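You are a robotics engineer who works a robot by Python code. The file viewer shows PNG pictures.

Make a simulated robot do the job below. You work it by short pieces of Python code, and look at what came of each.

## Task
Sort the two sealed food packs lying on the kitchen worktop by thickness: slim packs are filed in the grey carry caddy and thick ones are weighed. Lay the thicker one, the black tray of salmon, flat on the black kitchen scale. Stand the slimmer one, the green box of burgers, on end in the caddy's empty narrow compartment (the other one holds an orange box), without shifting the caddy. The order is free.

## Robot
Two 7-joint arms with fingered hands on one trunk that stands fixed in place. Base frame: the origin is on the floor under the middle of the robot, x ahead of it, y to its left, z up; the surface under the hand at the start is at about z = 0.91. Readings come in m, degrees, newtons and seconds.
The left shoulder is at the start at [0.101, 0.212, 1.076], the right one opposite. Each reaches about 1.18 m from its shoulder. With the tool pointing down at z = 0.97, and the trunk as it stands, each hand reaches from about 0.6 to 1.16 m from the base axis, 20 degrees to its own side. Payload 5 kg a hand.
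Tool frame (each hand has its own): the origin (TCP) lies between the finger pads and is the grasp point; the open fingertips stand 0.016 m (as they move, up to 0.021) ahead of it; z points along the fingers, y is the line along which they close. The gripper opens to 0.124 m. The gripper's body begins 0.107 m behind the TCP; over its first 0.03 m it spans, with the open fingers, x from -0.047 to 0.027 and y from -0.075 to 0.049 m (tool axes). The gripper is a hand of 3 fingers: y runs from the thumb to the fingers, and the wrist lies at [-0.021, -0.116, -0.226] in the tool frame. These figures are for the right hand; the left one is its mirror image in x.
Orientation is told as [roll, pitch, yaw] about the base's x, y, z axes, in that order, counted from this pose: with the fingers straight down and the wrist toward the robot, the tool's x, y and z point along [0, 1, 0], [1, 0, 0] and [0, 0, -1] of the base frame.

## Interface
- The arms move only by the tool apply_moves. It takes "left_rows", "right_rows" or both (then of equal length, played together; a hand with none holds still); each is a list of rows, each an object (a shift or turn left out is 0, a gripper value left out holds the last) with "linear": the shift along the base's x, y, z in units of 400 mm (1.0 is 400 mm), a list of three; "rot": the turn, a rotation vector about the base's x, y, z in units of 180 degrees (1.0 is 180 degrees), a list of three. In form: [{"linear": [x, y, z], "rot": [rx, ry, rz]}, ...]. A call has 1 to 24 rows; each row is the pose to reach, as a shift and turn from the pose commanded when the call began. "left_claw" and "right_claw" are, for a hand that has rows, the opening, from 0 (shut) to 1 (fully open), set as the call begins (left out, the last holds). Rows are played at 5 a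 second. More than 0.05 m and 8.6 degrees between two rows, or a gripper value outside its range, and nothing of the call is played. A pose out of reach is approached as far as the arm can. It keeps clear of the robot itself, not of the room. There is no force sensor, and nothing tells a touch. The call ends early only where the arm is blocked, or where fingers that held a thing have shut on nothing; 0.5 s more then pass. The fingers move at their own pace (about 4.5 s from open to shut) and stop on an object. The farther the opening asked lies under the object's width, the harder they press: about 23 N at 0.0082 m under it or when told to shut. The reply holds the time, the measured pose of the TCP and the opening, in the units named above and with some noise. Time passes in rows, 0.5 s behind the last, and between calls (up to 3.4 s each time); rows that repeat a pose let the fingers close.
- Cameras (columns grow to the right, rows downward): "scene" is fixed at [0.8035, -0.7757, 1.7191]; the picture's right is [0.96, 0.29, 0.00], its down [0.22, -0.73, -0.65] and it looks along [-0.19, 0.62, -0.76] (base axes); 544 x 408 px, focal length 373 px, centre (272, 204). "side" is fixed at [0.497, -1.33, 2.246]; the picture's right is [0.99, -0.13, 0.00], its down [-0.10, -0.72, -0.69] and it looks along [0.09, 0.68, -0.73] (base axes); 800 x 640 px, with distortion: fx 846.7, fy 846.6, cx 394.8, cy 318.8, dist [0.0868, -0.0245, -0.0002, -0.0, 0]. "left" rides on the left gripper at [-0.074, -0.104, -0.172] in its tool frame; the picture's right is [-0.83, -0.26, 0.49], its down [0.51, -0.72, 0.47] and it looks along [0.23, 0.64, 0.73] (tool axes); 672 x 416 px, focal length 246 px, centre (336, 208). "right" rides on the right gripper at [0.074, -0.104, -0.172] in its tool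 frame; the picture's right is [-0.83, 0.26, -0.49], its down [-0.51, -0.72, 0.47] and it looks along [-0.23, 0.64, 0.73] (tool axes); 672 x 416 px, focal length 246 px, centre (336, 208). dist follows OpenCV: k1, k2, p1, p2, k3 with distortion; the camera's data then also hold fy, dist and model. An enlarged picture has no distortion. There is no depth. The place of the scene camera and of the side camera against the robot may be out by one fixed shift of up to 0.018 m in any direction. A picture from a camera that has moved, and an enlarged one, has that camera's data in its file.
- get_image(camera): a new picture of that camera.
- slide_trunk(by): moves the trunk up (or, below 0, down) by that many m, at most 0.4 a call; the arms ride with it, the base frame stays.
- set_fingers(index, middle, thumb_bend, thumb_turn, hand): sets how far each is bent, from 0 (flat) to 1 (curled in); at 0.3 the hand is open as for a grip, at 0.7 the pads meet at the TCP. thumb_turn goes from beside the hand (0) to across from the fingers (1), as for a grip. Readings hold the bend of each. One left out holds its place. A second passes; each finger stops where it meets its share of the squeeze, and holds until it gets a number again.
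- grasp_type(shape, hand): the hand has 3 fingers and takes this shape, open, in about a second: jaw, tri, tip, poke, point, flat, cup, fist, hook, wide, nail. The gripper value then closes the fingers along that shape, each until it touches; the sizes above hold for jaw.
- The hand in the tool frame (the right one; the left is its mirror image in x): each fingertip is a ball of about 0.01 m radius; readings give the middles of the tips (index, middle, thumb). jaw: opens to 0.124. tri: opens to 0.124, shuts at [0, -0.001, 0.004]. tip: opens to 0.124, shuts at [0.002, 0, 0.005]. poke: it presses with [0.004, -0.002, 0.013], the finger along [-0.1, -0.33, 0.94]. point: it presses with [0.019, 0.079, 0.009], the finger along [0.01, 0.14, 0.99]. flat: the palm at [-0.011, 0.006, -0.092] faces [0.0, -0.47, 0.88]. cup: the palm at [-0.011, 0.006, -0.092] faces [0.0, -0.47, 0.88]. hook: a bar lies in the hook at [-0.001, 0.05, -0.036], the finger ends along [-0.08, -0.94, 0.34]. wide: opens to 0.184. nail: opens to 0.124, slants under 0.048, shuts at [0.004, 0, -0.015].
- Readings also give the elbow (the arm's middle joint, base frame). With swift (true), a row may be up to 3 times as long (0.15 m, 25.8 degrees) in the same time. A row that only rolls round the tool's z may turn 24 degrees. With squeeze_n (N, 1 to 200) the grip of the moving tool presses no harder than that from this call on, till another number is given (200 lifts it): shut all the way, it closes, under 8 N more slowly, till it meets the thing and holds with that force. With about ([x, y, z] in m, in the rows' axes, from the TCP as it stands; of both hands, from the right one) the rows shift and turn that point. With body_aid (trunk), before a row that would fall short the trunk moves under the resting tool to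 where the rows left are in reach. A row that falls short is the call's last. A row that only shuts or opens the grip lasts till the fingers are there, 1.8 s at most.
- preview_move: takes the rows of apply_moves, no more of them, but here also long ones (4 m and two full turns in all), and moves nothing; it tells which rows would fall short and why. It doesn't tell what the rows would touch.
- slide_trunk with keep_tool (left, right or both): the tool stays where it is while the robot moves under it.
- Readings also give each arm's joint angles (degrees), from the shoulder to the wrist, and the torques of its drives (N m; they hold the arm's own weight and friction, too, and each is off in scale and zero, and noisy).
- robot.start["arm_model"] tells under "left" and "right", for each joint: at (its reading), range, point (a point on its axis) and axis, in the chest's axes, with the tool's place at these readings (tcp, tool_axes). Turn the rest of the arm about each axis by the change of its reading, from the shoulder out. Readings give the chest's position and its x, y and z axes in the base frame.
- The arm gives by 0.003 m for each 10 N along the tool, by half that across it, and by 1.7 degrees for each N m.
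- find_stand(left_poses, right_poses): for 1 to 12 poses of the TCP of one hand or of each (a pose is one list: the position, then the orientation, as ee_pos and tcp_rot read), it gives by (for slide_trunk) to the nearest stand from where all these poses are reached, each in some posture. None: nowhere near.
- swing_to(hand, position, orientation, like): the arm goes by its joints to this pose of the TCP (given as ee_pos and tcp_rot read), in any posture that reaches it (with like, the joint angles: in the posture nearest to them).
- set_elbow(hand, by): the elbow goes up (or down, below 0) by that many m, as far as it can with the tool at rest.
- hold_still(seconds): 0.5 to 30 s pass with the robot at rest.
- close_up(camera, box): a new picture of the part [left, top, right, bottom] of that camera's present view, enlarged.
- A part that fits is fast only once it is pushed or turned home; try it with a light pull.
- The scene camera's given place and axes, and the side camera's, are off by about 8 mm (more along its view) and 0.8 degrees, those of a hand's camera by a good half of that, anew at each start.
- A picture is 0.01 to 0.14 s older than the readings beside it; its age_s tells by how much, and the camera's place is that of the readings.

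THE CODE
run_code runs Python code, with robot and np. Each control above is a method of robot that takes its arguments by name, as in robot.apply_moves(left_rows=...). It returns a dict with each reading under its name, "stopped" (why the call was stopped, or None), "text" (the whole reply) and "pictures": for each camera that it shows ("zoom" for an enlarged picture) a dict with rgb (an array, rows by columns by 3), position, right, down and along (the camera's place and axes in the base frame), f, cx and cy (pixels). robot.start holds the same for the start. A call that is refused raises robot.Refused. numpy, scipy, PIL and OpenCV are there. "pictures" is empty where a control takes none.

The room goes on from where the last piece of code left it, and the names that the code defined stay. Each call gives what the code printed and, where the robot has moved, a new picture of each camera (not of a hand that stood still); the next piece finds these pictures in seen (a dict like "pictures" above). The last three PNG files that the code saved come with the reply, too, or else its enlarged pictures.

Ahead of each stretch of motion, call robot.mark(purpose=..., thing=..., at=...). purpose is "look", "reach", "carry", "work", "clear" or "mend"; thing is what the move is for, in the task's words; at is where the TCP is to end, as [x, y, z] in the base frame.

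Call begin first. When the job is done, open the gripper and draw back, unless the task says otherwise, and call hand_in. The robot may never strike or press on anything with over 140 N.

Request:
begin()

```text
The code runs in /workdir/runs/start0.
time_s: 0.0
left_ee_pos: [0.6826, 0.1251, 1.1384]
left_tcp_rot: [0.0, 0.1, 0.0]
left_opening: 0.1236
left_shape: jaw
left_bend: [0.3, 0.3, 0.3, 0.97]
left_fingertips: [[-0.009, 0.0704, 0.0037], [0.0158, 0.0705, 0.0049], [-0.0001, -0.072, 0.0016]]
left_joint angles: [125.0, 38.2, -48.0, 115.8, 68.0, -115.2, 61.5]
left_joint torques: [40.68, -2.7, 11.7, -5.33, -0.82, 1.28, -0.15]
left_elbow: [0.4943, 0.4874, 1.0902]
right_ee_pos: [0.5676, -0.4957, 1.1448]
right_tcp_rot: [0.0, -0.1, 0.0]
right_opening: 0.1238
right_shape: jaw
right_bend: [0.3, 0.3, 0.3, 0.97]
right_fingertips: [[0.0091, 0.0712, 0.0038], [-0.0167, 0.0718, 0.0049], [0.0, -0.0721, 0.0018]]
right_joint angles: [64.1, 115.8, -5.6, 115.8, 107.7, -65.6, 22.8]
right_joint torques: [10.73, 29.61, 13.96, -7.41, -0.05, 1.23, -0.13]
right_elbow: [0.0362, -0.643, 1.2724]
trunk travel left (down, up): [-0.265, 0.299]
chest position: [0.0853, -0.0012, 1.0875]
chest axes: [[0.8021, 0.0, -0.5971], [0.0, 1.0, 0.0], [0.5971, 0.0, 0.8021]]
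at 0 s; pictures: scene, right, left, side
```

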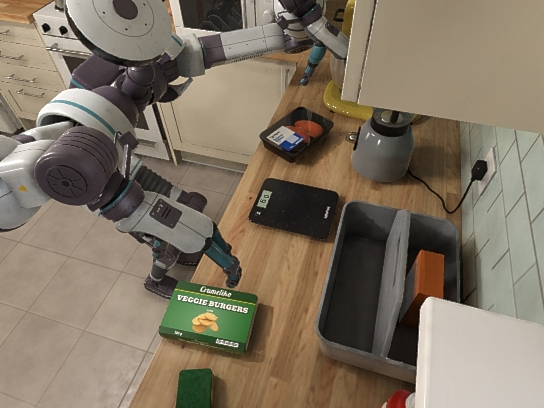

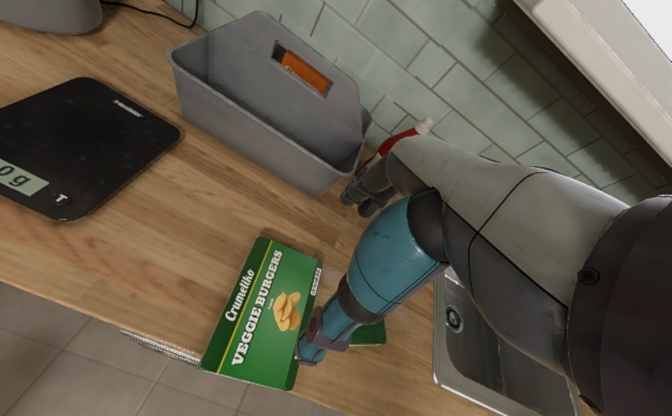

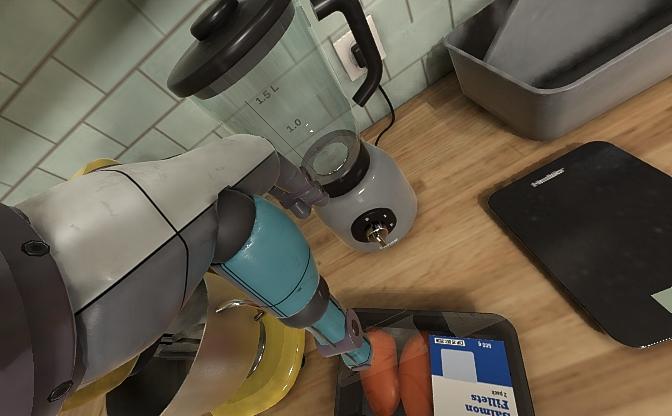

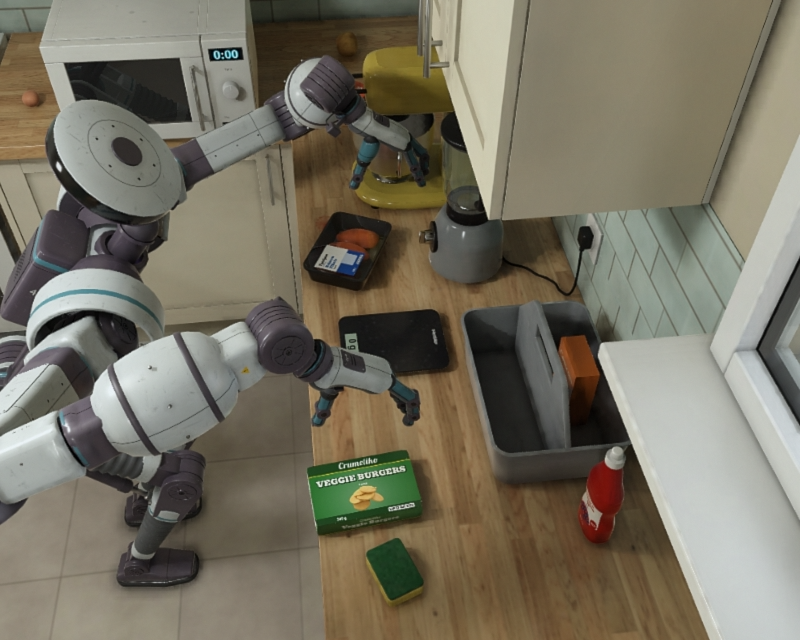

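```python
import numpy as np, cv2, json
from PIL import Image
print(robot.start.keys())
for k,v in robot.start['pictures'].items():
    print(k,{a:(b if a!='rgb' else b.shape) for a,b in v.items()})
print(robot.start['arm_model'])
Z={}
def zoom(cam,box,name):
    r=robot.close_up(camera=cam,box=box)
    p=r['pictures']['zoom']
    Z[name]=p
    Image.fromarray(p['rgb']).save(name+'.png')
    print(name,{a:(b if a!='rgb' else b.shape) for a,b in p.items()})
    return p
zoom('side',[290,425,450,553],'s_box')
zoom('side',[280,190,430,310],'s_tray')
zoom('side',[430,285,680,505],'s_caddy')
```

```text
dict_keys(['stopped', 'text', 'time_s', 'left_ee_pos', 'left_tcp_rot', 'left_opening', 'left_shape', 'left_bend', 'left_fingertips', 'left_joint angles', 'left_joint torques', 'left_elbow', 'right_ee_pos', 'right_tcp_rot', 'right_opening', 'right_shape', 'right_bend', 'right_fingertips', 'right_joint angles', 'right_joint torques', 'right_elbow', 'trunk travel left (down, up)', 'chest position', 'chest axes', 'pictures', 'arm_model'])
scene {'position': array([ 0.8035, -0.7757,  1.7191]), 'right': array([0.9565, 0.2917, 0.    ]), 'down': array([ 0.2226, -0.7299, -0.6463]), 'along': array([-0.1886,  0.6182, -0.7631]), 'f': 373.1, 'cx': 272.0, 'cy': 204.0, 'age_s': 0.071, 'rgb': (408, 544, 3)}
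right {'position': array([ 0.463 , -0.4215,  1.3172]), 'right': array([ 0.2624, -0.8298,  0.4924]), 'down': array([-0.7204, -0.508 , -0.4721]), 'along': array([ 0.642 , -0.2309, -0.7311]), 'f': 246.0, 'cx': 336.0, 'cy': 208.0, 'age_s': 0.034, 'rgb': (416, 672, 3)}
left {'position': array([0.5769, 0.0522, 1.3091]), 'right': array([-0.2627, -0.8297, -0.4926]), 'down': array([-0.7204,  0.5082, -0.4718]), 'along': array([ 0.6418,  0.231 , -0.7313]), 'f': 246.0, 'cx': 336.0, 'cy': 208.0, 'age_s': 0.021, 'rgb': (416, 672, 3)}
side {'position': array([ 0.497, -1.33 ,  2.246]), 'right': array([ 0.9913, -0.1313,  0.    ]), 'down': array([-0.0955, -0.721 , -0.6863]), 'along': array([ 0.0901,  0.6804, -0.7273]), 'f': 846.7, 'cx': 394.8, 'cy': 318.8, 'fy': 846.6, 'dist': array([ 0.0868, -0.0245, -0.0002, -0.    ,  0.    ]), 'model': 'radial', 'age_s': 0.078, 'rgb': (640, 800, 3)}
{'left': {'at': [125.04, 38.2, -48.05, 115.77, 68.0, -115.17, 61.5], 'range': [[-66.0, 170.0], [-23.0, 147.0], [-147.0, 147.0], [2.0, 144.0], [-164.0, 164.0], [-115.0, 115.0], [-172.0, 172.0]], 'point': [[0.02, 0.1279, 0.0], [0.02, 0.2117, 0.0], [0.1123, 0.3005, 0.0648], [0.3276, 0.4866, 0.245], [0.3078, 0.3851, 0.3478], [0.2218, 0.1463, 0.5083], [0.2746, 0.1463, 0.4928]], 'axis': [[0.0, -1.0, 0.0], [-0.5741, 0.0, 0.8188], [-0.6434, -0.6184, -0.4512], [0.7655, -0.5254, -0.3716], [0.2863, 0.7952, -0.5346], [-0.2476, -0.4776, -0.843], [-0.9595, 0.0, 0.2818]], 'slides': [False, False, False, False, False, False, False], 'tcp': [0.4493, 0.1249, 0.3964], 'tool_axes': [[-0.0001, 1.0, -0.0005], [0.8025, 0.0004, 0.5967], [0.5967, -0.0003, -0.8025]]}, 'right': {'at': [64.15, 115.8, -5.62, 115.76, 107.72, -65.61, 22.8], 'range': [[-66.0, 170.0], [-23.0, 147.0], [-147.0, 147.0], [2.0, 144.0], [-164.0, 164.0], [-115.0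, 115.0], [-172.0, 172.0]], 'point': [[0.02, -0.128, 0.0], [0.02, -0.2117, 0.0], [-0.0362, -0.341, 0.0272], [-0.1489, -0.644, 0.1216], [-0.0642, -0.6239, 0.2385], [0.1257, -0.5179, 0.4456], [0.1785, -0.5179, 0.4301]], 'axis': [[0.0, -1.0, 0.0], [-0.436, 0.0, -0.8999], [-0.3916, -0.9003, 0.1898], [-0.7637, 0.4331, 0.4787], [0.6324, 0.3529, 0.6896], [0.1089, -0.9219, 0.3719], [0.9597, 0.0, -0.2812]], 'slides': [False, False, False, False, False, False, False], 'tcp': [0.3532, -0.4966, 0.3339], 'tool_axes': [[0.0001, 1.0, 0.0], [0.8021, -0.0001, 0.5972], [0.5972, 0.0, -0.8021]]}}
s_box {'position': array([ 0.497, -1.33 ,  2.246]), 'right': array([ 0.9913, -0.1313,  0.    ]), 'down': array([-0.0955, -0.721 , -0.6863]), 'along': array([ 0.0901,  0.6804, -0.7273]), 'f': 4241.8, 'cx': 523.7, 'cy': -528.5, 'age_s': 0.078, 'rgb': (640, 800, 3)}
s_tray {'position': array([ 0.497, -1.33 ,  2.246]), 'right': array([ 0.9913, -0.1313,  0.    ]), 'down': array([-0.0955, -0.721 , -0.6863]), 'along': array([ 0.0901,  0.6804, -0.7273]), 'f': 4523.1, 'cx': 612.0, 'cy': 686.7, 'age_s': 0.078, 'rgb': (640, 800, 3)}
s_caddy {'position': array([ 0.497, -1.33 ,  2.246]), 'right': array([ 0.9913, -0.1313,  0.    ]), 'down': array([-0.0955, -0.721 , -0.6863]), 'along': array([ 0.0901,  0.6804, -0.7273]), 'f': 2471.0, 'cx': -63.5, 'cy': 98.5, 'age_s': 0.078, 'rgb': (640, 800, 3)}
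at 0 s; pictures: s_box.png, s_tray.png, s_caddy.png
```

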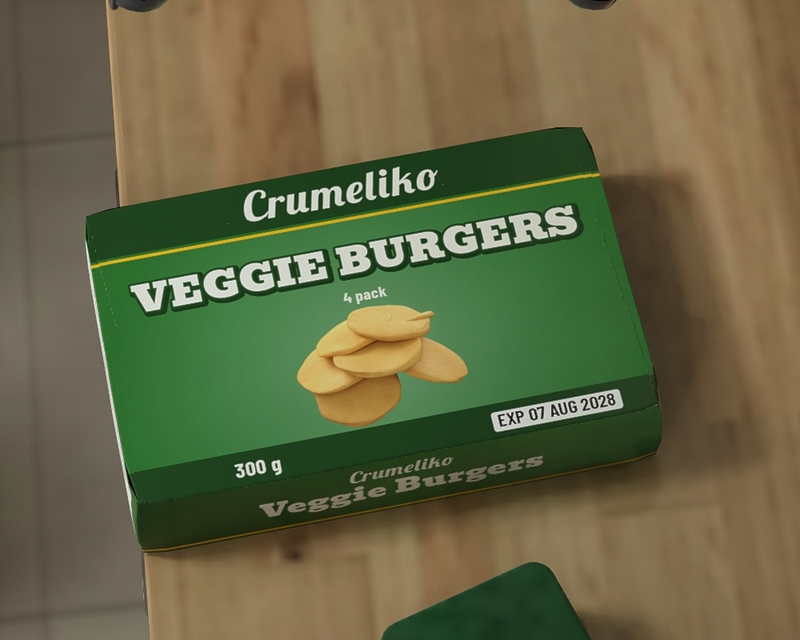

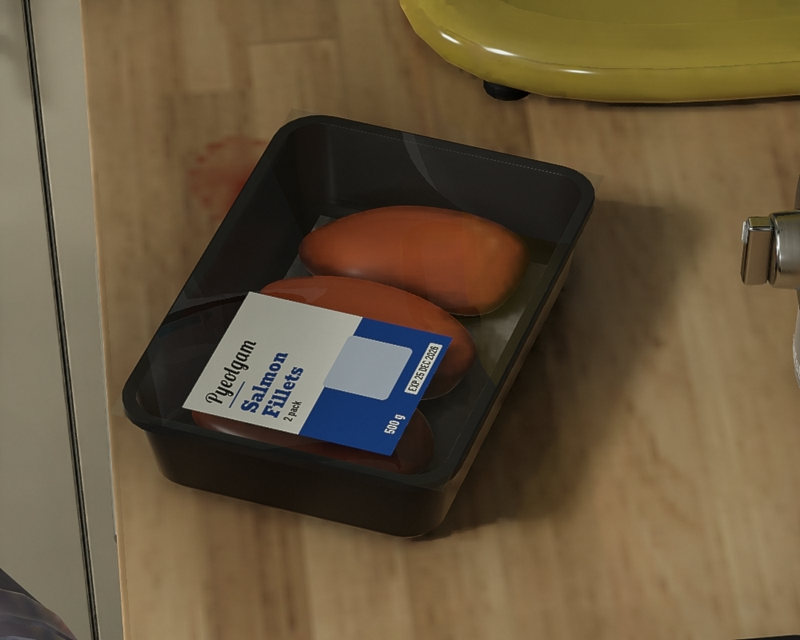

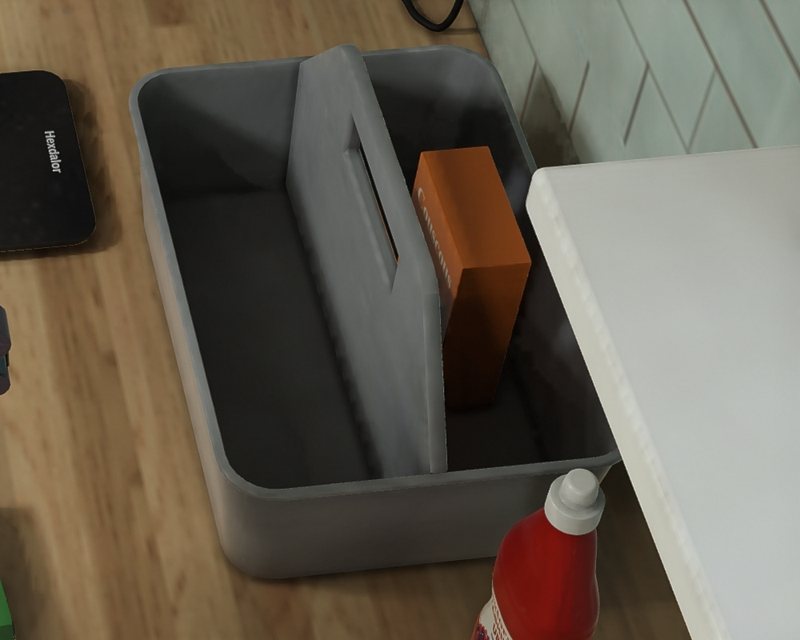

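```python
zoom('scene',[140,265,280,370],'c_box')
zoom('scene',[240,90,352,174],'c_tray')
zoom('scene',[270,185,544,391],'c_caddy')
```

```text
c_box {'position': array([ 0.8035, -0.7757,  1.7191]), 'right': array([0.9565, 0.2917, 0.    ]), 'down': array([ 0.2226, -0.7299, -0.6463]), 'along': array([-0.1886,  0.6182, -0.7631]), 'f': 1449.9, 'cx': 512.9, 'cy': -237.0, 'age_s': 0.071, 'rgb': (408, 544, 3)}
c_tray {'position': array([ 0.8035, -0.7757,  1.7191]), 'right': array([0.9565, 0.2917, 0.    ]), 'down': array([ 0.2226, -0.7299, -0.6463]), 'along': array([-0.1886,  0.6182, -0.7631]), 'f': 1812.3, 'cx': 155.4, 'cy': 553.7, 'age_s': 0.071, 'rgb': (408, 544, 3)}
c_caddy {'position': array([ 0.8035, -0.7757,  1.7191]), 'right': array([0.9565, 0.2917, 0.    ]), 'down': array([ 0.2226, -0.7299, -0.6463]), 'along': array([-0.1886,  0.6182, -0.7631]), 'f': 739.0, 'cx': 5.3, 'cy': 37.6, 'age_s': 0.071, 'rgb': (408, 544, 3)}
at 0 s; pictures: c_box.png, c_tray.png, c_caddy.png
```

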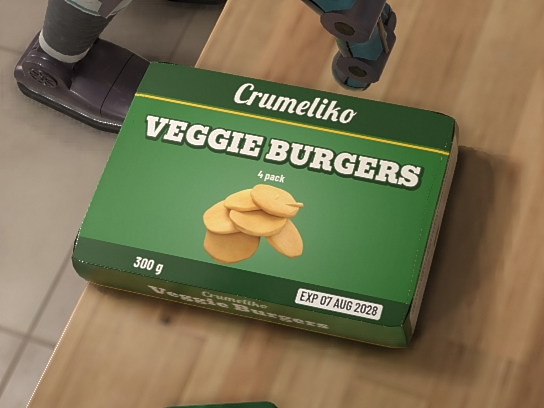

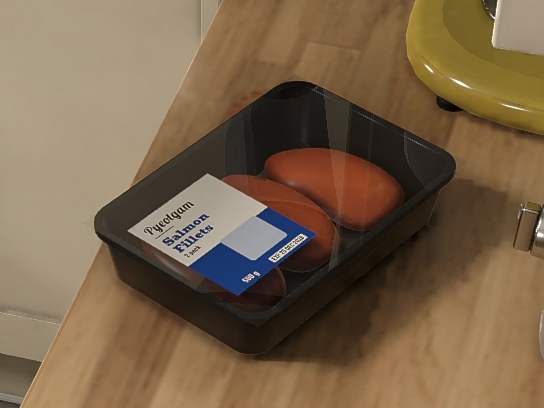

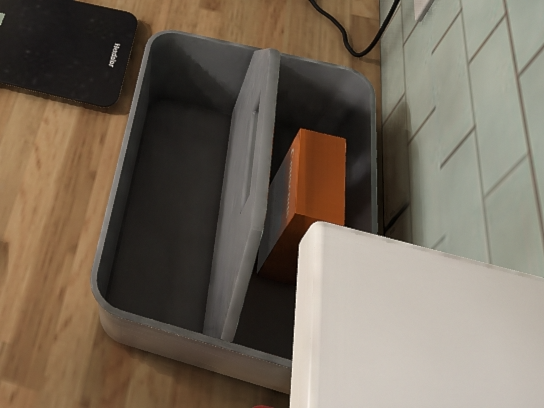

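```python
zoom('right',[130,220,420,400],'r_box')
zoom('right',[120,0,460,210],'r_caddy')
zoom('left',[310,280,540,416],'l_tray')
```

```text
r_box {'position': array([ 0.463 , -0.4215,  1.3172]), 'right': array([ 0.2624, -0.8298,  0.4924]), 'down': array([-0.7204, -0.508 , -0.4721]), 'along': array([ 0.642 , -0.2309, -0.7311]), 'f': 568.6, 'cx': 477.0, 'cy': -27.7, 'age_s': 0.034, 'rgb': (416, 672, 3)}
r_caddy {'position': array([ 0.463 , -0.4215,  1.3172]), 'right': array([ 0.2624, -0.8298,  0.4924]), 'down': array([-0.7204, -0.508 , -0.4721]), 'along': array([ 0.642 , -0.2309, -0.7311]), 'f': 486.3, 'cx': 426.9, 'cy': 411.1, 'age_s': 0.034, 'rgb': (416, 672, 3)}
l_tray {'position': array([0.5769, 0.0522, 1.3091]), 'right': array([-0.2627, -0.8297, -0.4926]), 'down': array([-0.7204,  0.5082, -0.4718]), 'along': array([ 0.6418,  0.231 , -0.7313]), 'f': 718.9, 'cx': 76.0, 'cy': -191.7, 'age_s': 0.021, 'rgb': (416, 672, 3)}
at 0 s; pictures: r_box.png, r_caddy.png, l_tray.png
```

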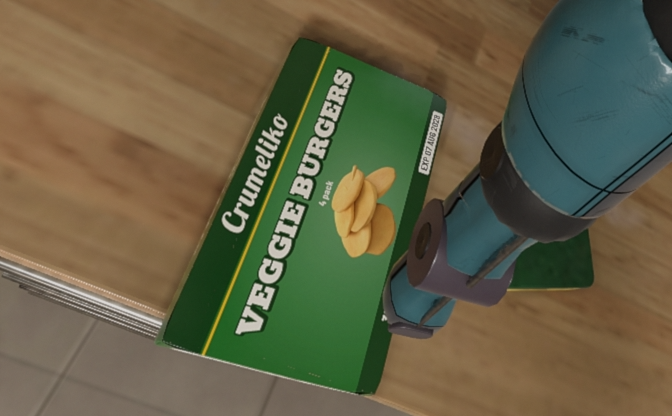

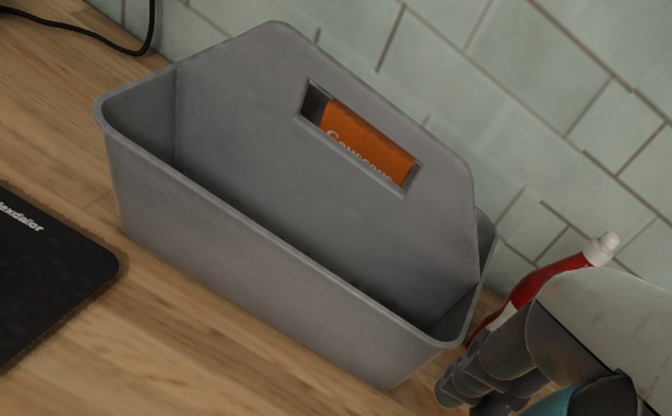

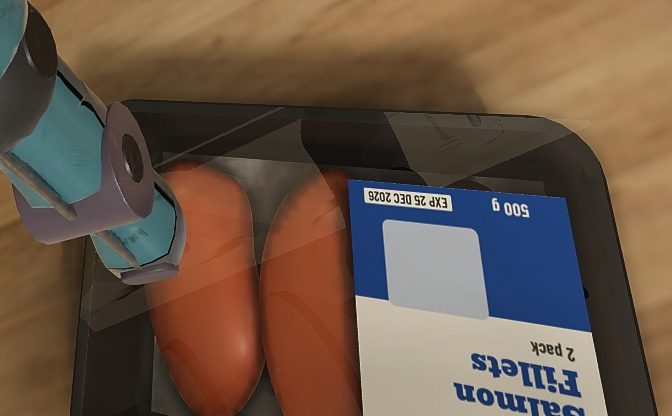

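```python
def ray(p,u,v):
    if 'dist' in p:
        K=np.array([[p['f'],0,p['cx']],[0,p['fy'],p['cy']],[0,0,1]])
        x,y=cv2.undistortPoints(np.array([[[u,v]]],float),K,np.array(p['dist'])).ravel()
    else:
        x=(u-p['cx'])/p['f']; y=(v-p['cy'])/p['f']
    d=x*np.array(p['right'])+y*np.array(p['down'])+np.array(p['along'])
    return np.array(p['position'],float),d/np.linalg.norm(d)
def proj(p,X):
    X=np.array(X,float)
    d=X-np.array(p['position'])
    z=d@p['along']; x=d@p['right']/z; y=d@p['down']/z
    if 'dist' in p:
        k=p['dist']; r2=x*x+y*y; s=1+k[0]*r2+k[1]*r2*r2
        x,y=x*s+2*k[2]*x*y+k[3]*(r2+2*x*x), y*s+k[2]*(r2+2*y*y)+2*k[3]*x*y
    return np.stack([p['cx']+p['f']*x,p['cy']+p['f']*y],-1)
def onz(p,u,v,z):
    o,d=ray(p,u,v); return o+d*(z-o[2])/d[2]
def tri(*obs):
    A=np.zeros((3,3));b=np.zeros(3);R=[]
    for n,u,v in obs:
        o,d=ray(Z[n],u,v);M=np.eye(3)-np.outer(d,d);A+=M;b+=M@o;R.append((o,M))
    X=np.linalg.solve(A,b)
    return X,[float(np.linalg.norm(M@(X-o))) for o,M in R]
np.set_printoptions(precision=4,suppress=True,linewidth=160)
for k,v in robot.start['pictures'].items(): Z[k+'0']=v
pts={
'yl_near':[('s_box',91,266),('c_box',136,94),('r_box',203,354)],
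'yl_far':[('s_box',599,175),('c_box',450,153),('r_box',329,47)],
'exp_a':[('s_box',621,389),('c_box',383,303),('r_box',434,110)],
'exp_b':[('s_box',491,413),('c_box',297,288),('r_box',418,171)],
'lab1':[('s_tray',451,337),('c_tray',316,235),('l_tray',349,179)],
'lab2':[('s_tray',390,456),('c_tray',237,295),('l_tray',566,197)],
'or1':[('s_caddy',421,152),('c_caddy',301,128)],
'or2':[('s_caddy',488,147),('c_caddy',345,138)],
'or3':[('s_caddy',463,268),('c_caddy',297,213)],
'sill':[('s_caddy',540,170),('c_caddy',317,222)],
}
for k,o in pts.items():
    X,e=tri(*o); print(k,X,np.round(e,4))
    for z in (0.94,): print('    ',[onz(Z[n],u,v,X[2]) for n,u,v in o])
```

```text
yl_near [ 0.4657 -0.466   0.9355] [0.0149 0.0143 0.0094]
     [array([ 0.4527, -0.4744,  0.9355]), array([ 0.471 , -0.4524,  0.9355]), array([ 0.4725, -0.4726,  0.9355])]
yl_far [ 0.6537 -0.4498  0.9393] [0.0169 0.0162 0.0071]
     [array([ 0.6397, -0.4623,  0.9393]), array([ 0.6618, -0.4351,  0.9393]), array([ 0.6595, -0.455 ,  0.9393])]
exp_a [ 0.6476 -0.5405  0.9401] [0.0163 0.0149 0.0073]
     [array([ 0.6345, -0.5525,  0.9401]), array([ 0.655 , -0.5272,  0.9401]), array([ 0.6542, -0.5459,  0.9401])]
exp_b [ 0.601  -0.5449  0.9392] [0.0156 0.0136 0.0077]
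     [array([ 0.588 , -0.5554,  0.9392]), array([ 0.6076, -0.5329,  0.9392]), array([ 0.6079, -0.5501,  0.9392])]
lab1 [0.6279 0.1086 0.9555] [0.0176 0.0184 0.0024]
     [array([0.6161, 0.088 , 0.9555]), array([0.6354, 0.1325, 0.9555]), array([0.6288, 0.1064, 0.9555])]
lab2 [0.595  0.0386 0.9558] [0.0176 0.018  0.0028]
     [array([0.5833, 0.0186, 0.9558]), array([0.6017, 0.0612, 0.9558]), array([0.5965, 0.0362, 0.9558])]
or1 [ 1.054  -0.0584  0.776 ] [0.0056 0.0056]
     [array([ 1.0564, -0.0642,  0.776 ]), array([ 1.0514, -0.0527,  0.776 ])]
or2 [1.1477 0.0161 0.6838] [0.0032 0.0032]
     [array([1.1496, 0.0132, 0.6838]), array([1.1458, 0.0189, 0.6838])]
or3 [ 1.0332 -0.2381  0.8418] [0.0022 0.0022]
     [array([ 1.0315, -0.2366,  0.8418]), array([ 1.035 , -0.2395,  0.8418])]
sill [ 0.9436 -0.4825  1.2358] [0.0015 0.0015]
     [array([ 0.9424, -0.4816,  1.2358]), array([ 0.9449, -0.4834,  1.2358])]
at 0 s; pictures: none, as the robot has not moved
```

```python
def zoomq(cam,box):
    return robot.close_up(camera=cam,box=[int(b) for b in box])['pictures']['zoom']
def tiles(cam,x0,y0,x1,y1,w,h):
    out=[]
    nx=max(1,int(np.ceil((x1-x0-w)/(w*0.9)))+1); ny=max(1,int(np.ceil((y1-y0-h)/(h*0.9)))+1)
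    for y in np.linspace(y0,y1-h,ny):
        for x in np.linspace(x0,x1-w,nx):
            out.append(zoomq(cam,[x,y,x+w,y+h]))
    return out
import time
t=time.time()
T={}
T['side']=tiles('side',280,180,700,640,200,160)
T['scene']=tiles('scene',120,80,470,408,136,102)
T['right']=tiles('right',0,0,672,416,336,208)
T['left']=tiles('left',200,0,672,416,336,208)
print(time.time()-t,{k:len(v) for k,v in T.items()})
X0,X1,Y0,Y1,RES=0.40,1.15,-0.85,0.35,0.001
def ortho(tl,z,X0=X0,X1=X1,Y0=Y0,Y1=Y1,RES=RES):
    xs=np.arange(X1,X0,-RES); ys=np.arange(Y1,Y0,-RES)
    G=np.stack(list(np.meshgrid(xs,ys,indexing='ij'))+[np.full((len(xs),len(ys)),z)],-1)
    out=np.zeros(G.shape,np.uint8)
    for p in tl:
        uv=proj(p,G).astype(np.float32); h,w=p['rgb'].shape[:2]
        m=(uv[...,0]>2)&(uv[...,0]<w-3)&(uv[...,1]>2)&(uv[...,1]<h-3)&((G-p['position'])@p['along']>0)
        im=cv2.remap(cv2.GaussianBlur(p['rgb'],(0,0),0.7),uv[...,0]-0.5,uv[...,1]-0.5,cv2.INTER_LINEAR)
        out[m]=im[m]
    return out
O={k:ortho(v,0.91) for k,v in T.items()}
Image.fromarray(np.vstack([O['side'],O['scene']])).save('o1.png')
Image.fromarray(np.vstack([O['right'],O['left']])).save('o2.png')
```

```text
69.68287014961243 {'side': 12, 'scene': 12, 'right': 9, 'left': 6}
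at 0 s; pictures: o1.png, o2.png
```

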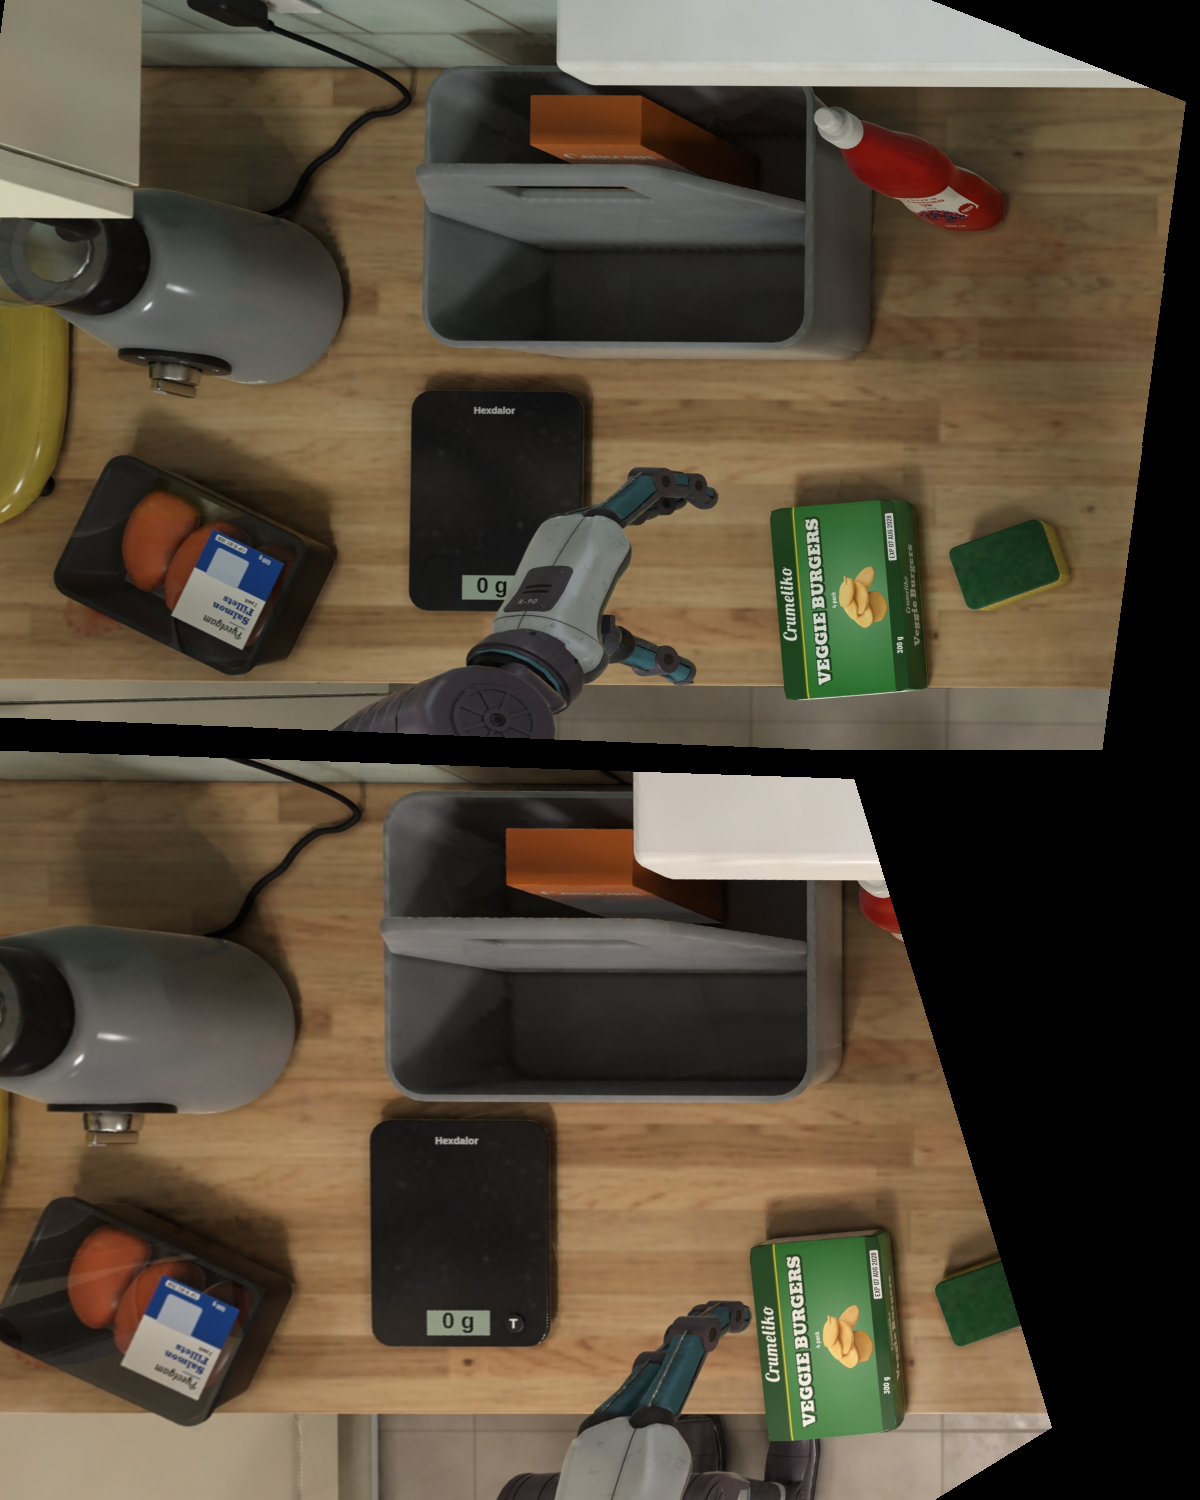

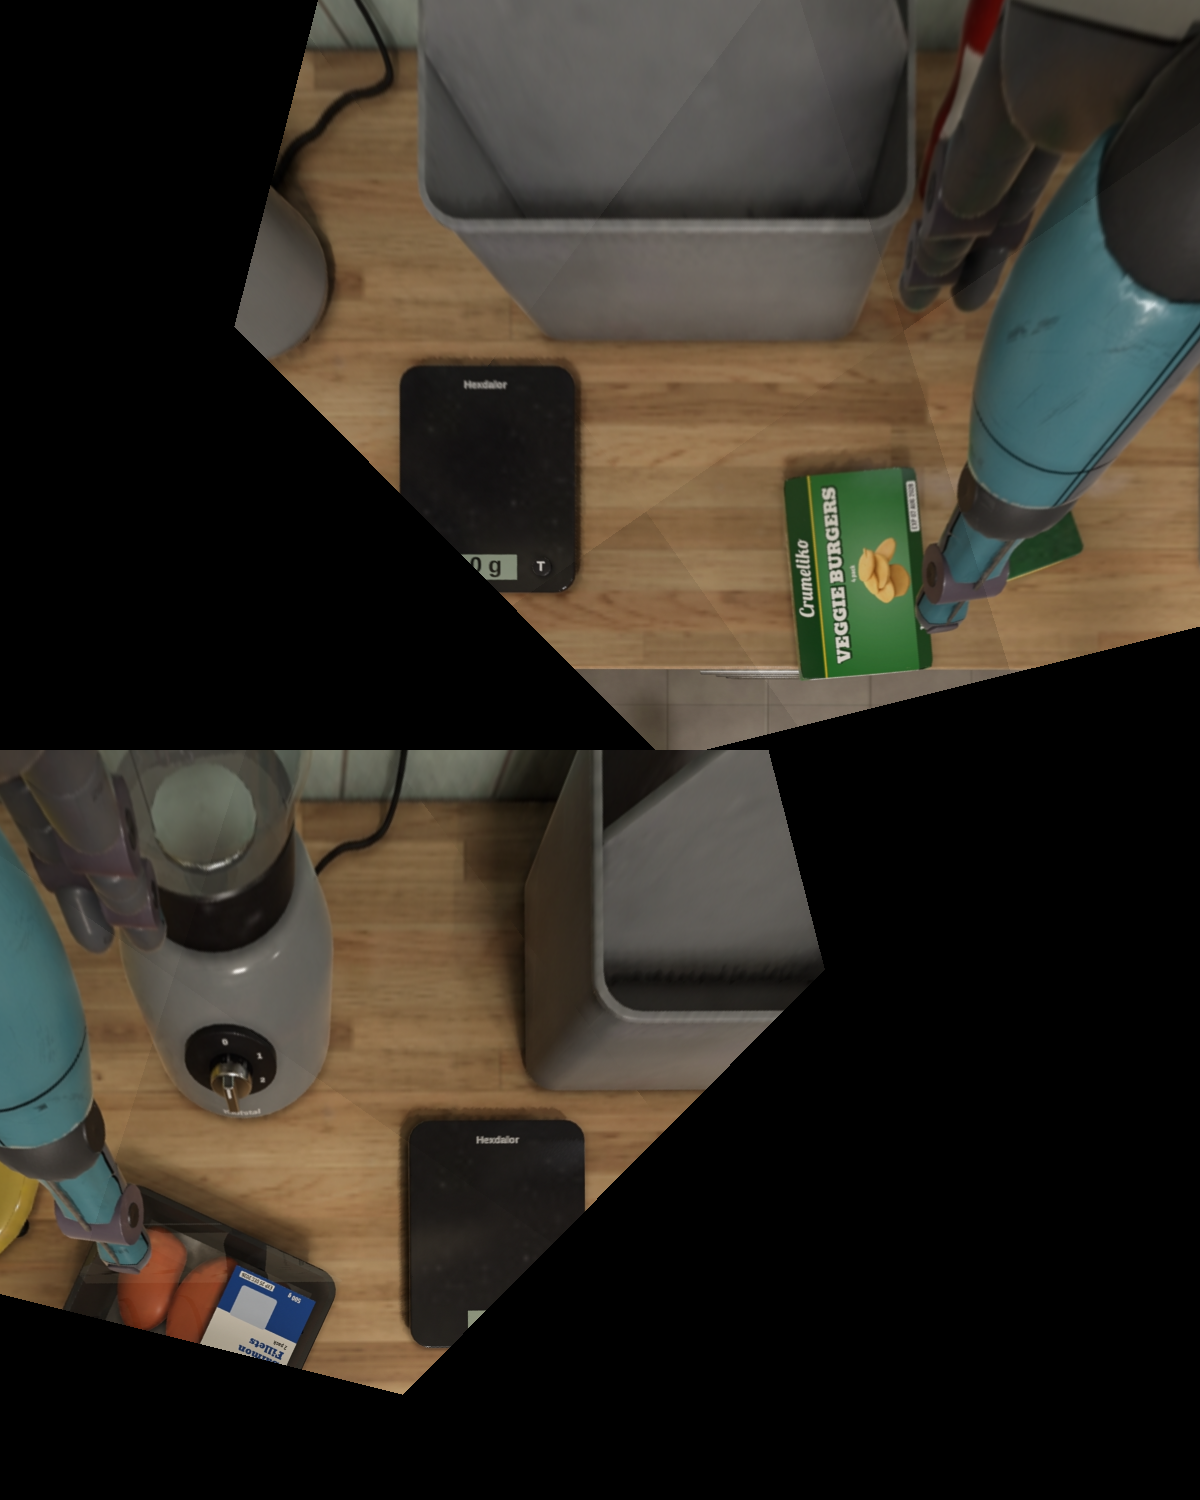

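```python
def hp(im):
    g=cv2.cvtColor(im,cv2.COLOR_RGB2GRAY).astype(np.float32)
    g=np.log(g+10)
    return cv2.GaussianBlur(g,(0,0),1.3)-cv2.GaussianBlur(g,(0,0),7)
H={k:hp(v) for k,v in O.items()}
def match(a,b,r,c,hw=22,sr=55):
    t=H[a][r-hw:r+hw+1,c-hw:c+hw+1]
    r0=max(0,r-hw-sr);c0=max(0,c-hw-sr)
    s=H[b][r0:r+hw+sr+1,c0:c+hw+sr+1]
    m=cv2.matchTemplate(s,t,cv2.TM_CCOEFF_NORMED)
    _,mx,_,(j,i)=cv2.minMaxLoc(m)
    if i in(0,m.shape[0]-1) or j in (0,m.shape[1]-1): return None
    di=0.5*(m[i-1,j]-m[i+1,j])/(m[i-1,j]-2*m[i,j]+m[i+1,j]); dj=0.5*(m[i,j-1]-m[i,j+1])/(m[i,j-1]-2*m[i,j]+m[i,j+1])
    return mx,r0+i+di+hw,c0+j+dj+hw
def o2w(r,c,z=0.91): return np.array([X1-r*RES,Y1-c*RES,z])
tracks=[]
for r in range(40,720,22):
    for c in range(40,1160,22):
        if (O['side'][r-25:r+25,c-25:c+25].sum(-1)==0).any(): continue
        tr={'side':(r,c)}
        for b in('scene','right','left'):
            m=match('side',b,r,c)
            if m and m[0]>0.8: tr[b]=m[1:]
        if len(tr)>1: tracks.append(tr)
vis=O['side'].copy()
for tr in tracks:
    r,c=tr['side']
    for b,col in(('scene',(255,0,0)),('right',(0,255,0)),('left',(0,128,255))):
        if b in tr: cv2.line(vis,(c,r),(int(tr[b][1]),int(tr[b][0])),col,1)
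    cv2.circle(vis,(c,r),2,(255,255,255),-1)
Image.fromarray(vis).save('vis.png'); print(len(tracks))
from scipy.spatial.transform import Rotation as Rot
R0=np.array([[0,1,0],[1,0,0],[0,0,-1]],float).T
def toolR(rpy): return Rot.from_euler('xyz',rpy,degrees=True).as_matrix()@R0
def tips(r,h): return np.array(r[h+'_ee_pos'])+np.array(r[h+'_fingertips'])@toolR(r[h+'_tcp_rot']).T
for h,box in(('right',[295,340,435,452]),('left',[325,100,465,212])):
    p=zoomq('side',box); Z['s_'+h]=p
    im=p['rgb'].copy()
    for X in tips(robot.start,h):
        u,v=proj(p,X); print(h,X,u,v)
        cv2.circle(im,(int(u),int(v)),int(0.01*p['f']/np.linalg.norm(X-p['position'])),(255,0,0),1)
    Image.fromarray(im).save('s_'+h+'.png')
```

```text
756
right [ 0.6388 -0.4866  1.1411] 673.8072809985238 355.1981179851748
right [ 0.6394 -0.5124  1.14  ] 689.1157064041575 429.0149299329791
right [ 0.4955 -0.4957  1.1429] 177.46187151295618 429.5958186959469
left [0.753  0.1161 1.1346] 569.5103969869507 435.12808371964275
left [0.7531 0.1409 1.1334] 559.4979009111123 397.84710602719633
left [0.6106 0.125  1.1369] 188.2601827589541 446.2631939786519
at 0 s; pictures: vis.png, s_right.png, s_left.png
```

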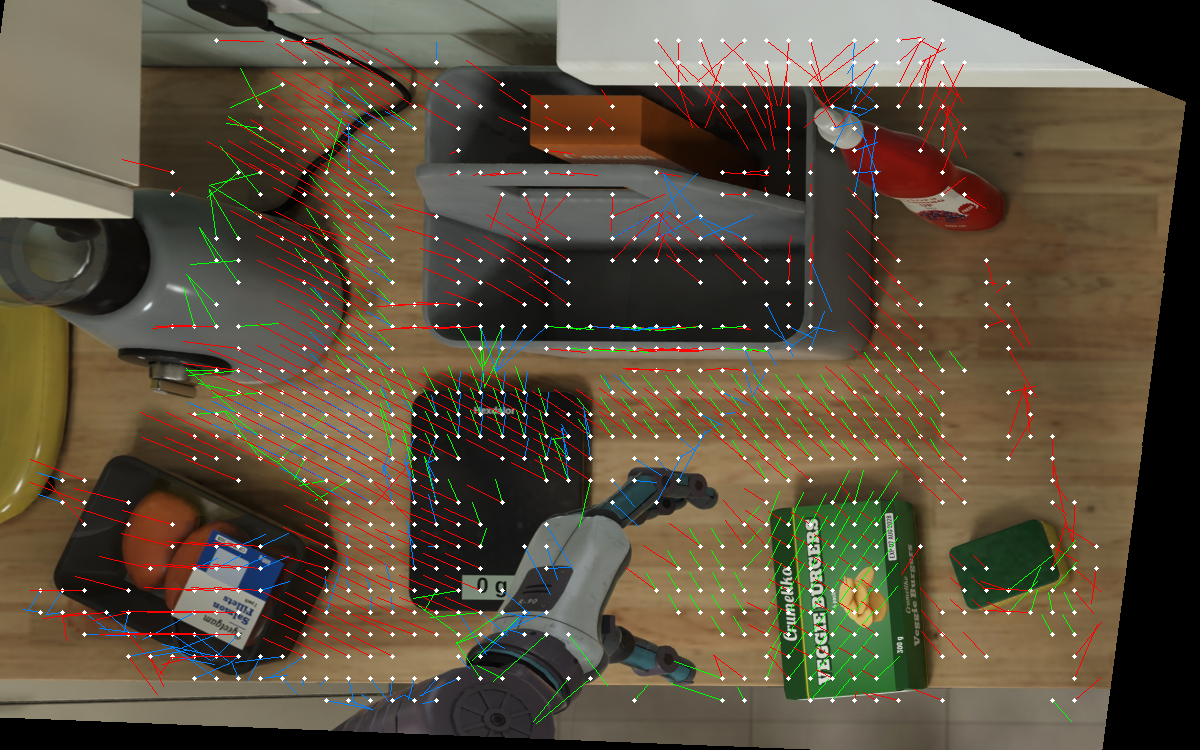

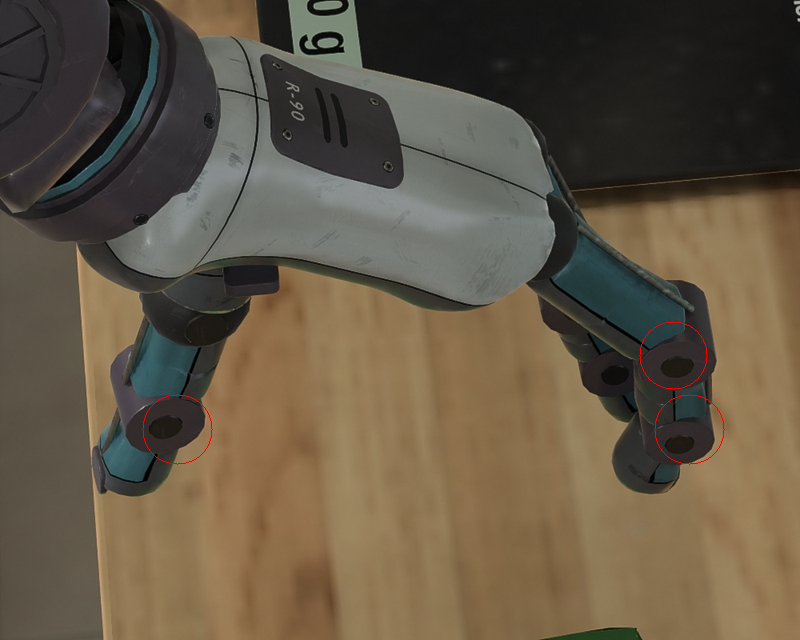

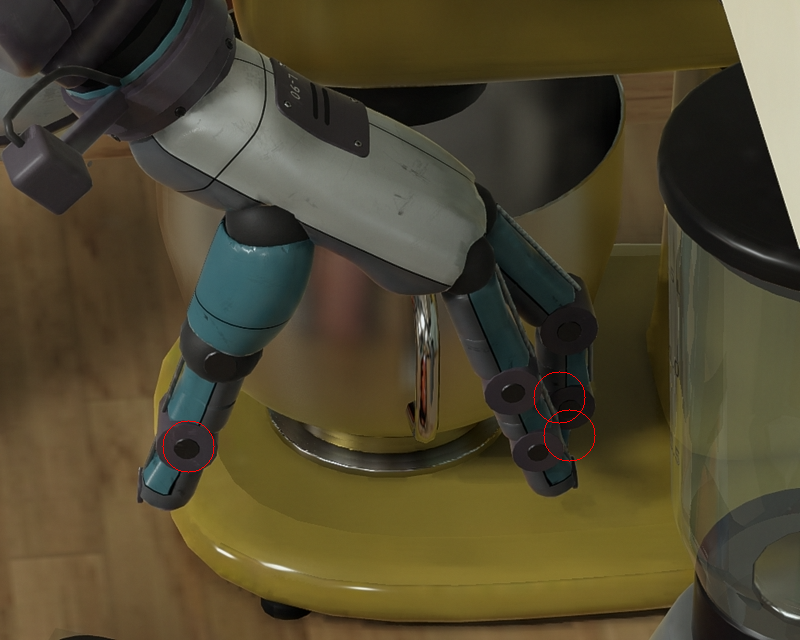

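```python
def showtips(cam,box,h,name,r=None):
    r=r or robot.start
    p=zoomq(cam,box); Z[name]=p
    im=p['rgb'].copy()
    for X in tips(r,h):
        u,v=proj(p,X); rad=0.01*p['f']/((X-p['position'])@p['along']); print(name,X,round(u,1),round(v,1),round(rad,1))
        cv2.circle(im,(int(u),int(v)),int(rad),(255,0,0),1)
    return im
a=showtips('right',[240,165,450,385],'right','r_tips')
b=showtips('left',[230,165,440,385],'left','l_tips')
Image.fromarray(cv2.resize(np.vstack([a,b]),None,fx=1.5,fy=1.5,interpolation=cv2.INTER_CUBIC)).save('t1.png')
a=showtips('scene',[180,225,280,300],'right','c_right')
b=showtips('scene',[270,30,370,105],'left','c_left')
Image.fromarray(np.hstack([a,b])).save('t2.png')
```

```text
r_tips [ 0.6388 -0.4866  1.1411] 343.4 62.3 18.1
r_tips [ 0.6394 -0.5124  1.14  ] 379.8 86.1 17.6
r_tips [ 0.4955 -0.4957  1.1429] 274.7 352.9 28.1
l_tips [0.753  0.1161 1.1346] 313.7 59.4 18.2
l_tips [0.7531 0.1409 1.1334] 278.8 83.2 17.8
l_tips [0.6106 0.125  1.1369] 381.9 347.2 28.3
c_right [ 0.6388 -0.4866  1.1411] 272.2 278.4 31.2
c_right [ 0.6394 -0.5124  1.14  ] 244.5 350.6 31.9
c_right [ 0.4955 -0.4957  1.1429] -143.7 186.8 30.3
c_left [0.753  0.1161 1.1346] 437.9 373.3 20.2
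c_left [0.7531 0.1409 1.1334] 445.7 348.1 19.8
c_left [0.6106 0.125  1.1369] 163.9 312.5 19.6
at 0 s; pictures: t1.png, t2.png
```

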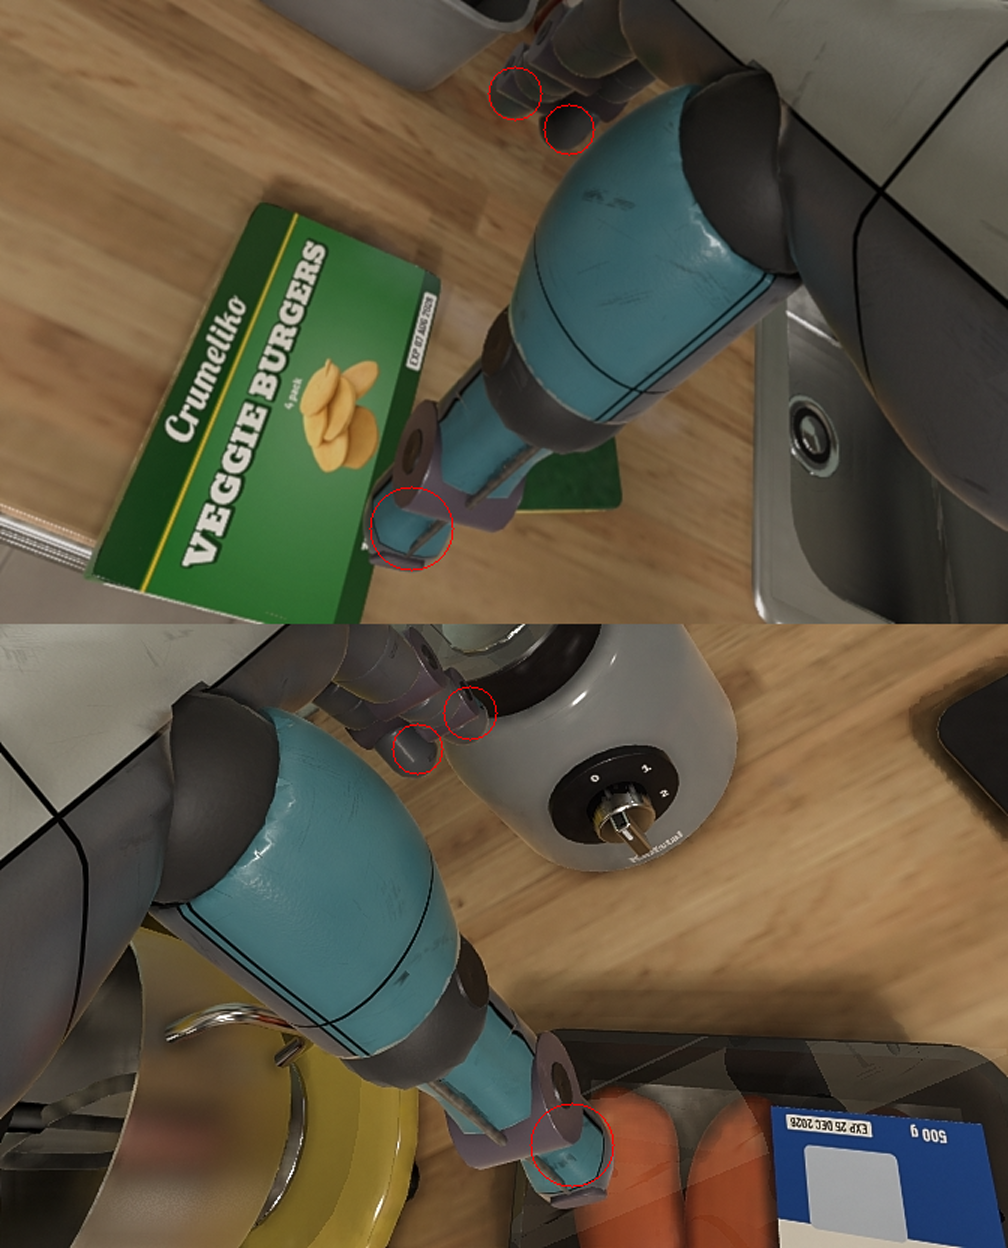

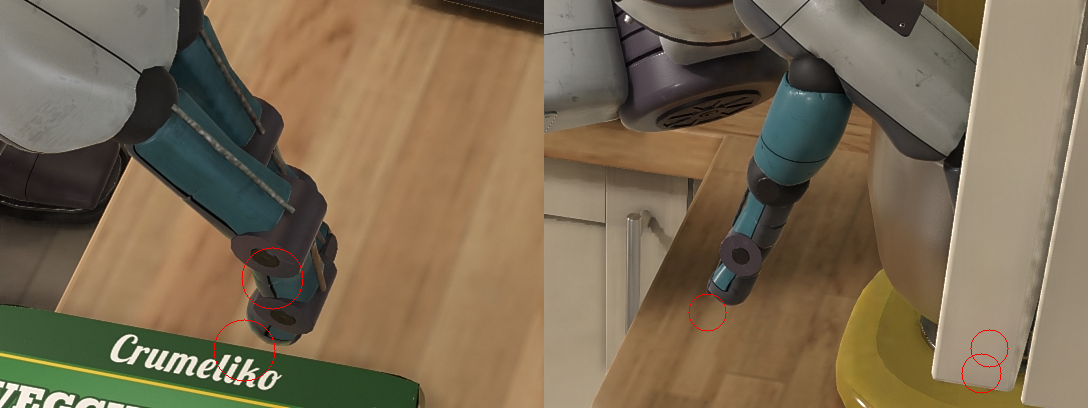

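```python
from scipy.optimize import least_squares
cams=['side','scene','right','left']
P0={k:Z[k+'0'] for k in cams}
def axes(p): return np.stack([p['right'],p['down'],p['along']],1)
def camof(n): return {'s':'side','c':'scene','r':'right','l':'left'}[n[0]] if n[1]=='_' else n.rstrip('0123456789')
def dloc_w(k,X):
    d=np.linalg.solve(axes(P0[k]),X-P0[k]['position']); return d/np.linalg.norm(d)
def dloc(n,u,v):
    o,d=ray(Z[n],u,v); d=np.linalg.solve(axes(Z[n]),d); return d/np.linalg.norm(d)
def region(r,c):
    if 530<r<675 and 800<c<885: return 'box'
    if (370<=r<=445 and 620<=c<=950) or (400<r<660 and 350<=c<=385) or (410<r<470 and 250<c<385) or (200<r<400 and 365<c<395) or (540<r<640 and 660<c<750) or(250<r<480 and 900<c<960): return 'top'
    if 400<r<420 and 470<c<520: return 'scale'
    return None
obs=[]
for tr in tracks:
    g=region(*tr['side'])
    if g: obs.append((g,{k:dloc_w(k,o2w(*rc)) for k,rc in tr.items()}))
# manual from ortho (col,row)
man=[('scale',{'side':(494,410.5),'scene':(457,390.5),'right':(485.5,384.5),'left':(497.5,389.5)}),
('scale',{'side':(462,575),'scene':(427,560.5),'left':(468,561)}),
('scale',{'scene':(490,560.5),'right':(517,554.5)})]
for g,d in man:
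    for _ in range(3): obs.append((g,{k:dloc_w(k,o2w(v[1],v[0])) for k,v in d.items()}))
for k in ['lab1','lab2','or1','or2','or3']:
    for _ in range(2): obs.append((None,{camof(n):dloc(n,u,v) for n,u,v in pts[k]}))
tr_,tl_=tips(robot.start,'right'),tips(robot.start,'left')
known=[('s_right',644,460,tr_[1]),('s_right',133,462,tr_[2]),('s_left',167,484,tl_[2]),('s_left',549,472,tl_[0]),
('c_right',278,314,tr_[1]),('c_left',185,285,tl_[2]),
('r_tips',377,83,tr_[1]),('r_tips',343,60,tr_[0]),('r_tips',271,350,tr_[2]),
('l_tips',274,84,tl_[1]),('l_tips',309,61,tl_[0]),('l_tips',380,356,tl_[2])]
def campose(x,k):
    i=cams.index(k); 
    return P0[k]['position']+x[6*i:6*i+3]+(x[24:27] if i<2 else 0), Rot.from_rotvec(x[6*i+3:6*i+6]).as_matrix()@axes(P0[k])
def res(x,split=False):
    C={k:campose(x,k) for k in cams}; zz={'top':x[27],'box':x[28],'scale':x[29]}
    r=[]
    for g,d in obs:
        Ms=[];A=np.zeros((3,3));b=np.zeros(3)
        for k,dl in d.items():
            o,Rm=C[k];dw=Rm@dl;dw/=np.linalg.norm(dw);M=np.eye(3)-np.outer(dw,dw);A+=M;b+=M@o;Ms.append((o,M))
        if g: A[2,2]+=1e4;b[2]+=1e4*zz[g]
        X=np.linalg.solve(A,b)
        for o,M in Ms: r+=list(M@(X-o)/0.0008)
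    r=np.array(r); r=np.sign(r)*np.sqrt(np.log1p(r*r))
    r2=[]
    for n,u,v,X in known:
        o,Rm=C[camof(n)];dw=Rm@dloc(n,u,v);dw/=np.linalg.norm(dw);r2+=list((np.eye(3)-np.outer(dw,dw))@(X-o)/0.0015)
    r3=[]
    for i in range(4):
        s=1 if i<2 else 0.55
        r3+=list(x[6*i:6*i+3]/(0.006*s))+list(x[6*i+3:6*i+6]/(np.radians(0.55)*s))
    r3+=list(x[24:27]/0.009)
    if split: return r,np.array(r2),np.array(r3)
    return np.concatenate([r,r2,r3])
x0=np.zeros(30);x0[27:]=[0.91,0.945,0.925]
s=least_squares(res,x0,x_scale=0.005,max_nfev=60)
xb=s.x; a,b,c=res(xb,True)
print(len(obs),np.median(abs(a)),np.percentile(abs(a),90)); print(b);print(c);print(xb[27:])
```

```text
168 0.11428879482021512 1.4285546899569737
[ 0.1998 -0.2472 -0.1604  0.0669  0.7489  0.5699 -0.2386  0.464   0.5893 -0.6244 -0.1857 -0.3835 -0.7222 -0.3146  0.0581  0.0733  0.4636  0.7062 -0.5925
 -1.0292 -0.0807 -0.5806 -0.421  -0.4298  1.5365 -0.3966  0.4509 -0.7947  0.1615 -0.7283 -0.5059  0.1664 -0.4545  1.6089  0.1705  0.3782]
[ 0.7993 -0.0903  0.2351  0.9553 -0.943   0.6632 -0.5221 -0.2639 -0.5883 -0.7079  1.209   0.2142 -0.9945  0.1155  1.2623  0.4118  0.4076  0.3357 -0.42
 -0.8434  0.0663  0.6291 -0.6034 -1.1542  0.417  -0.531  -0.5306]
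[0.9089 0.9442 0.9266]
at 0 s; pictures: none, as the robot has not moved
```

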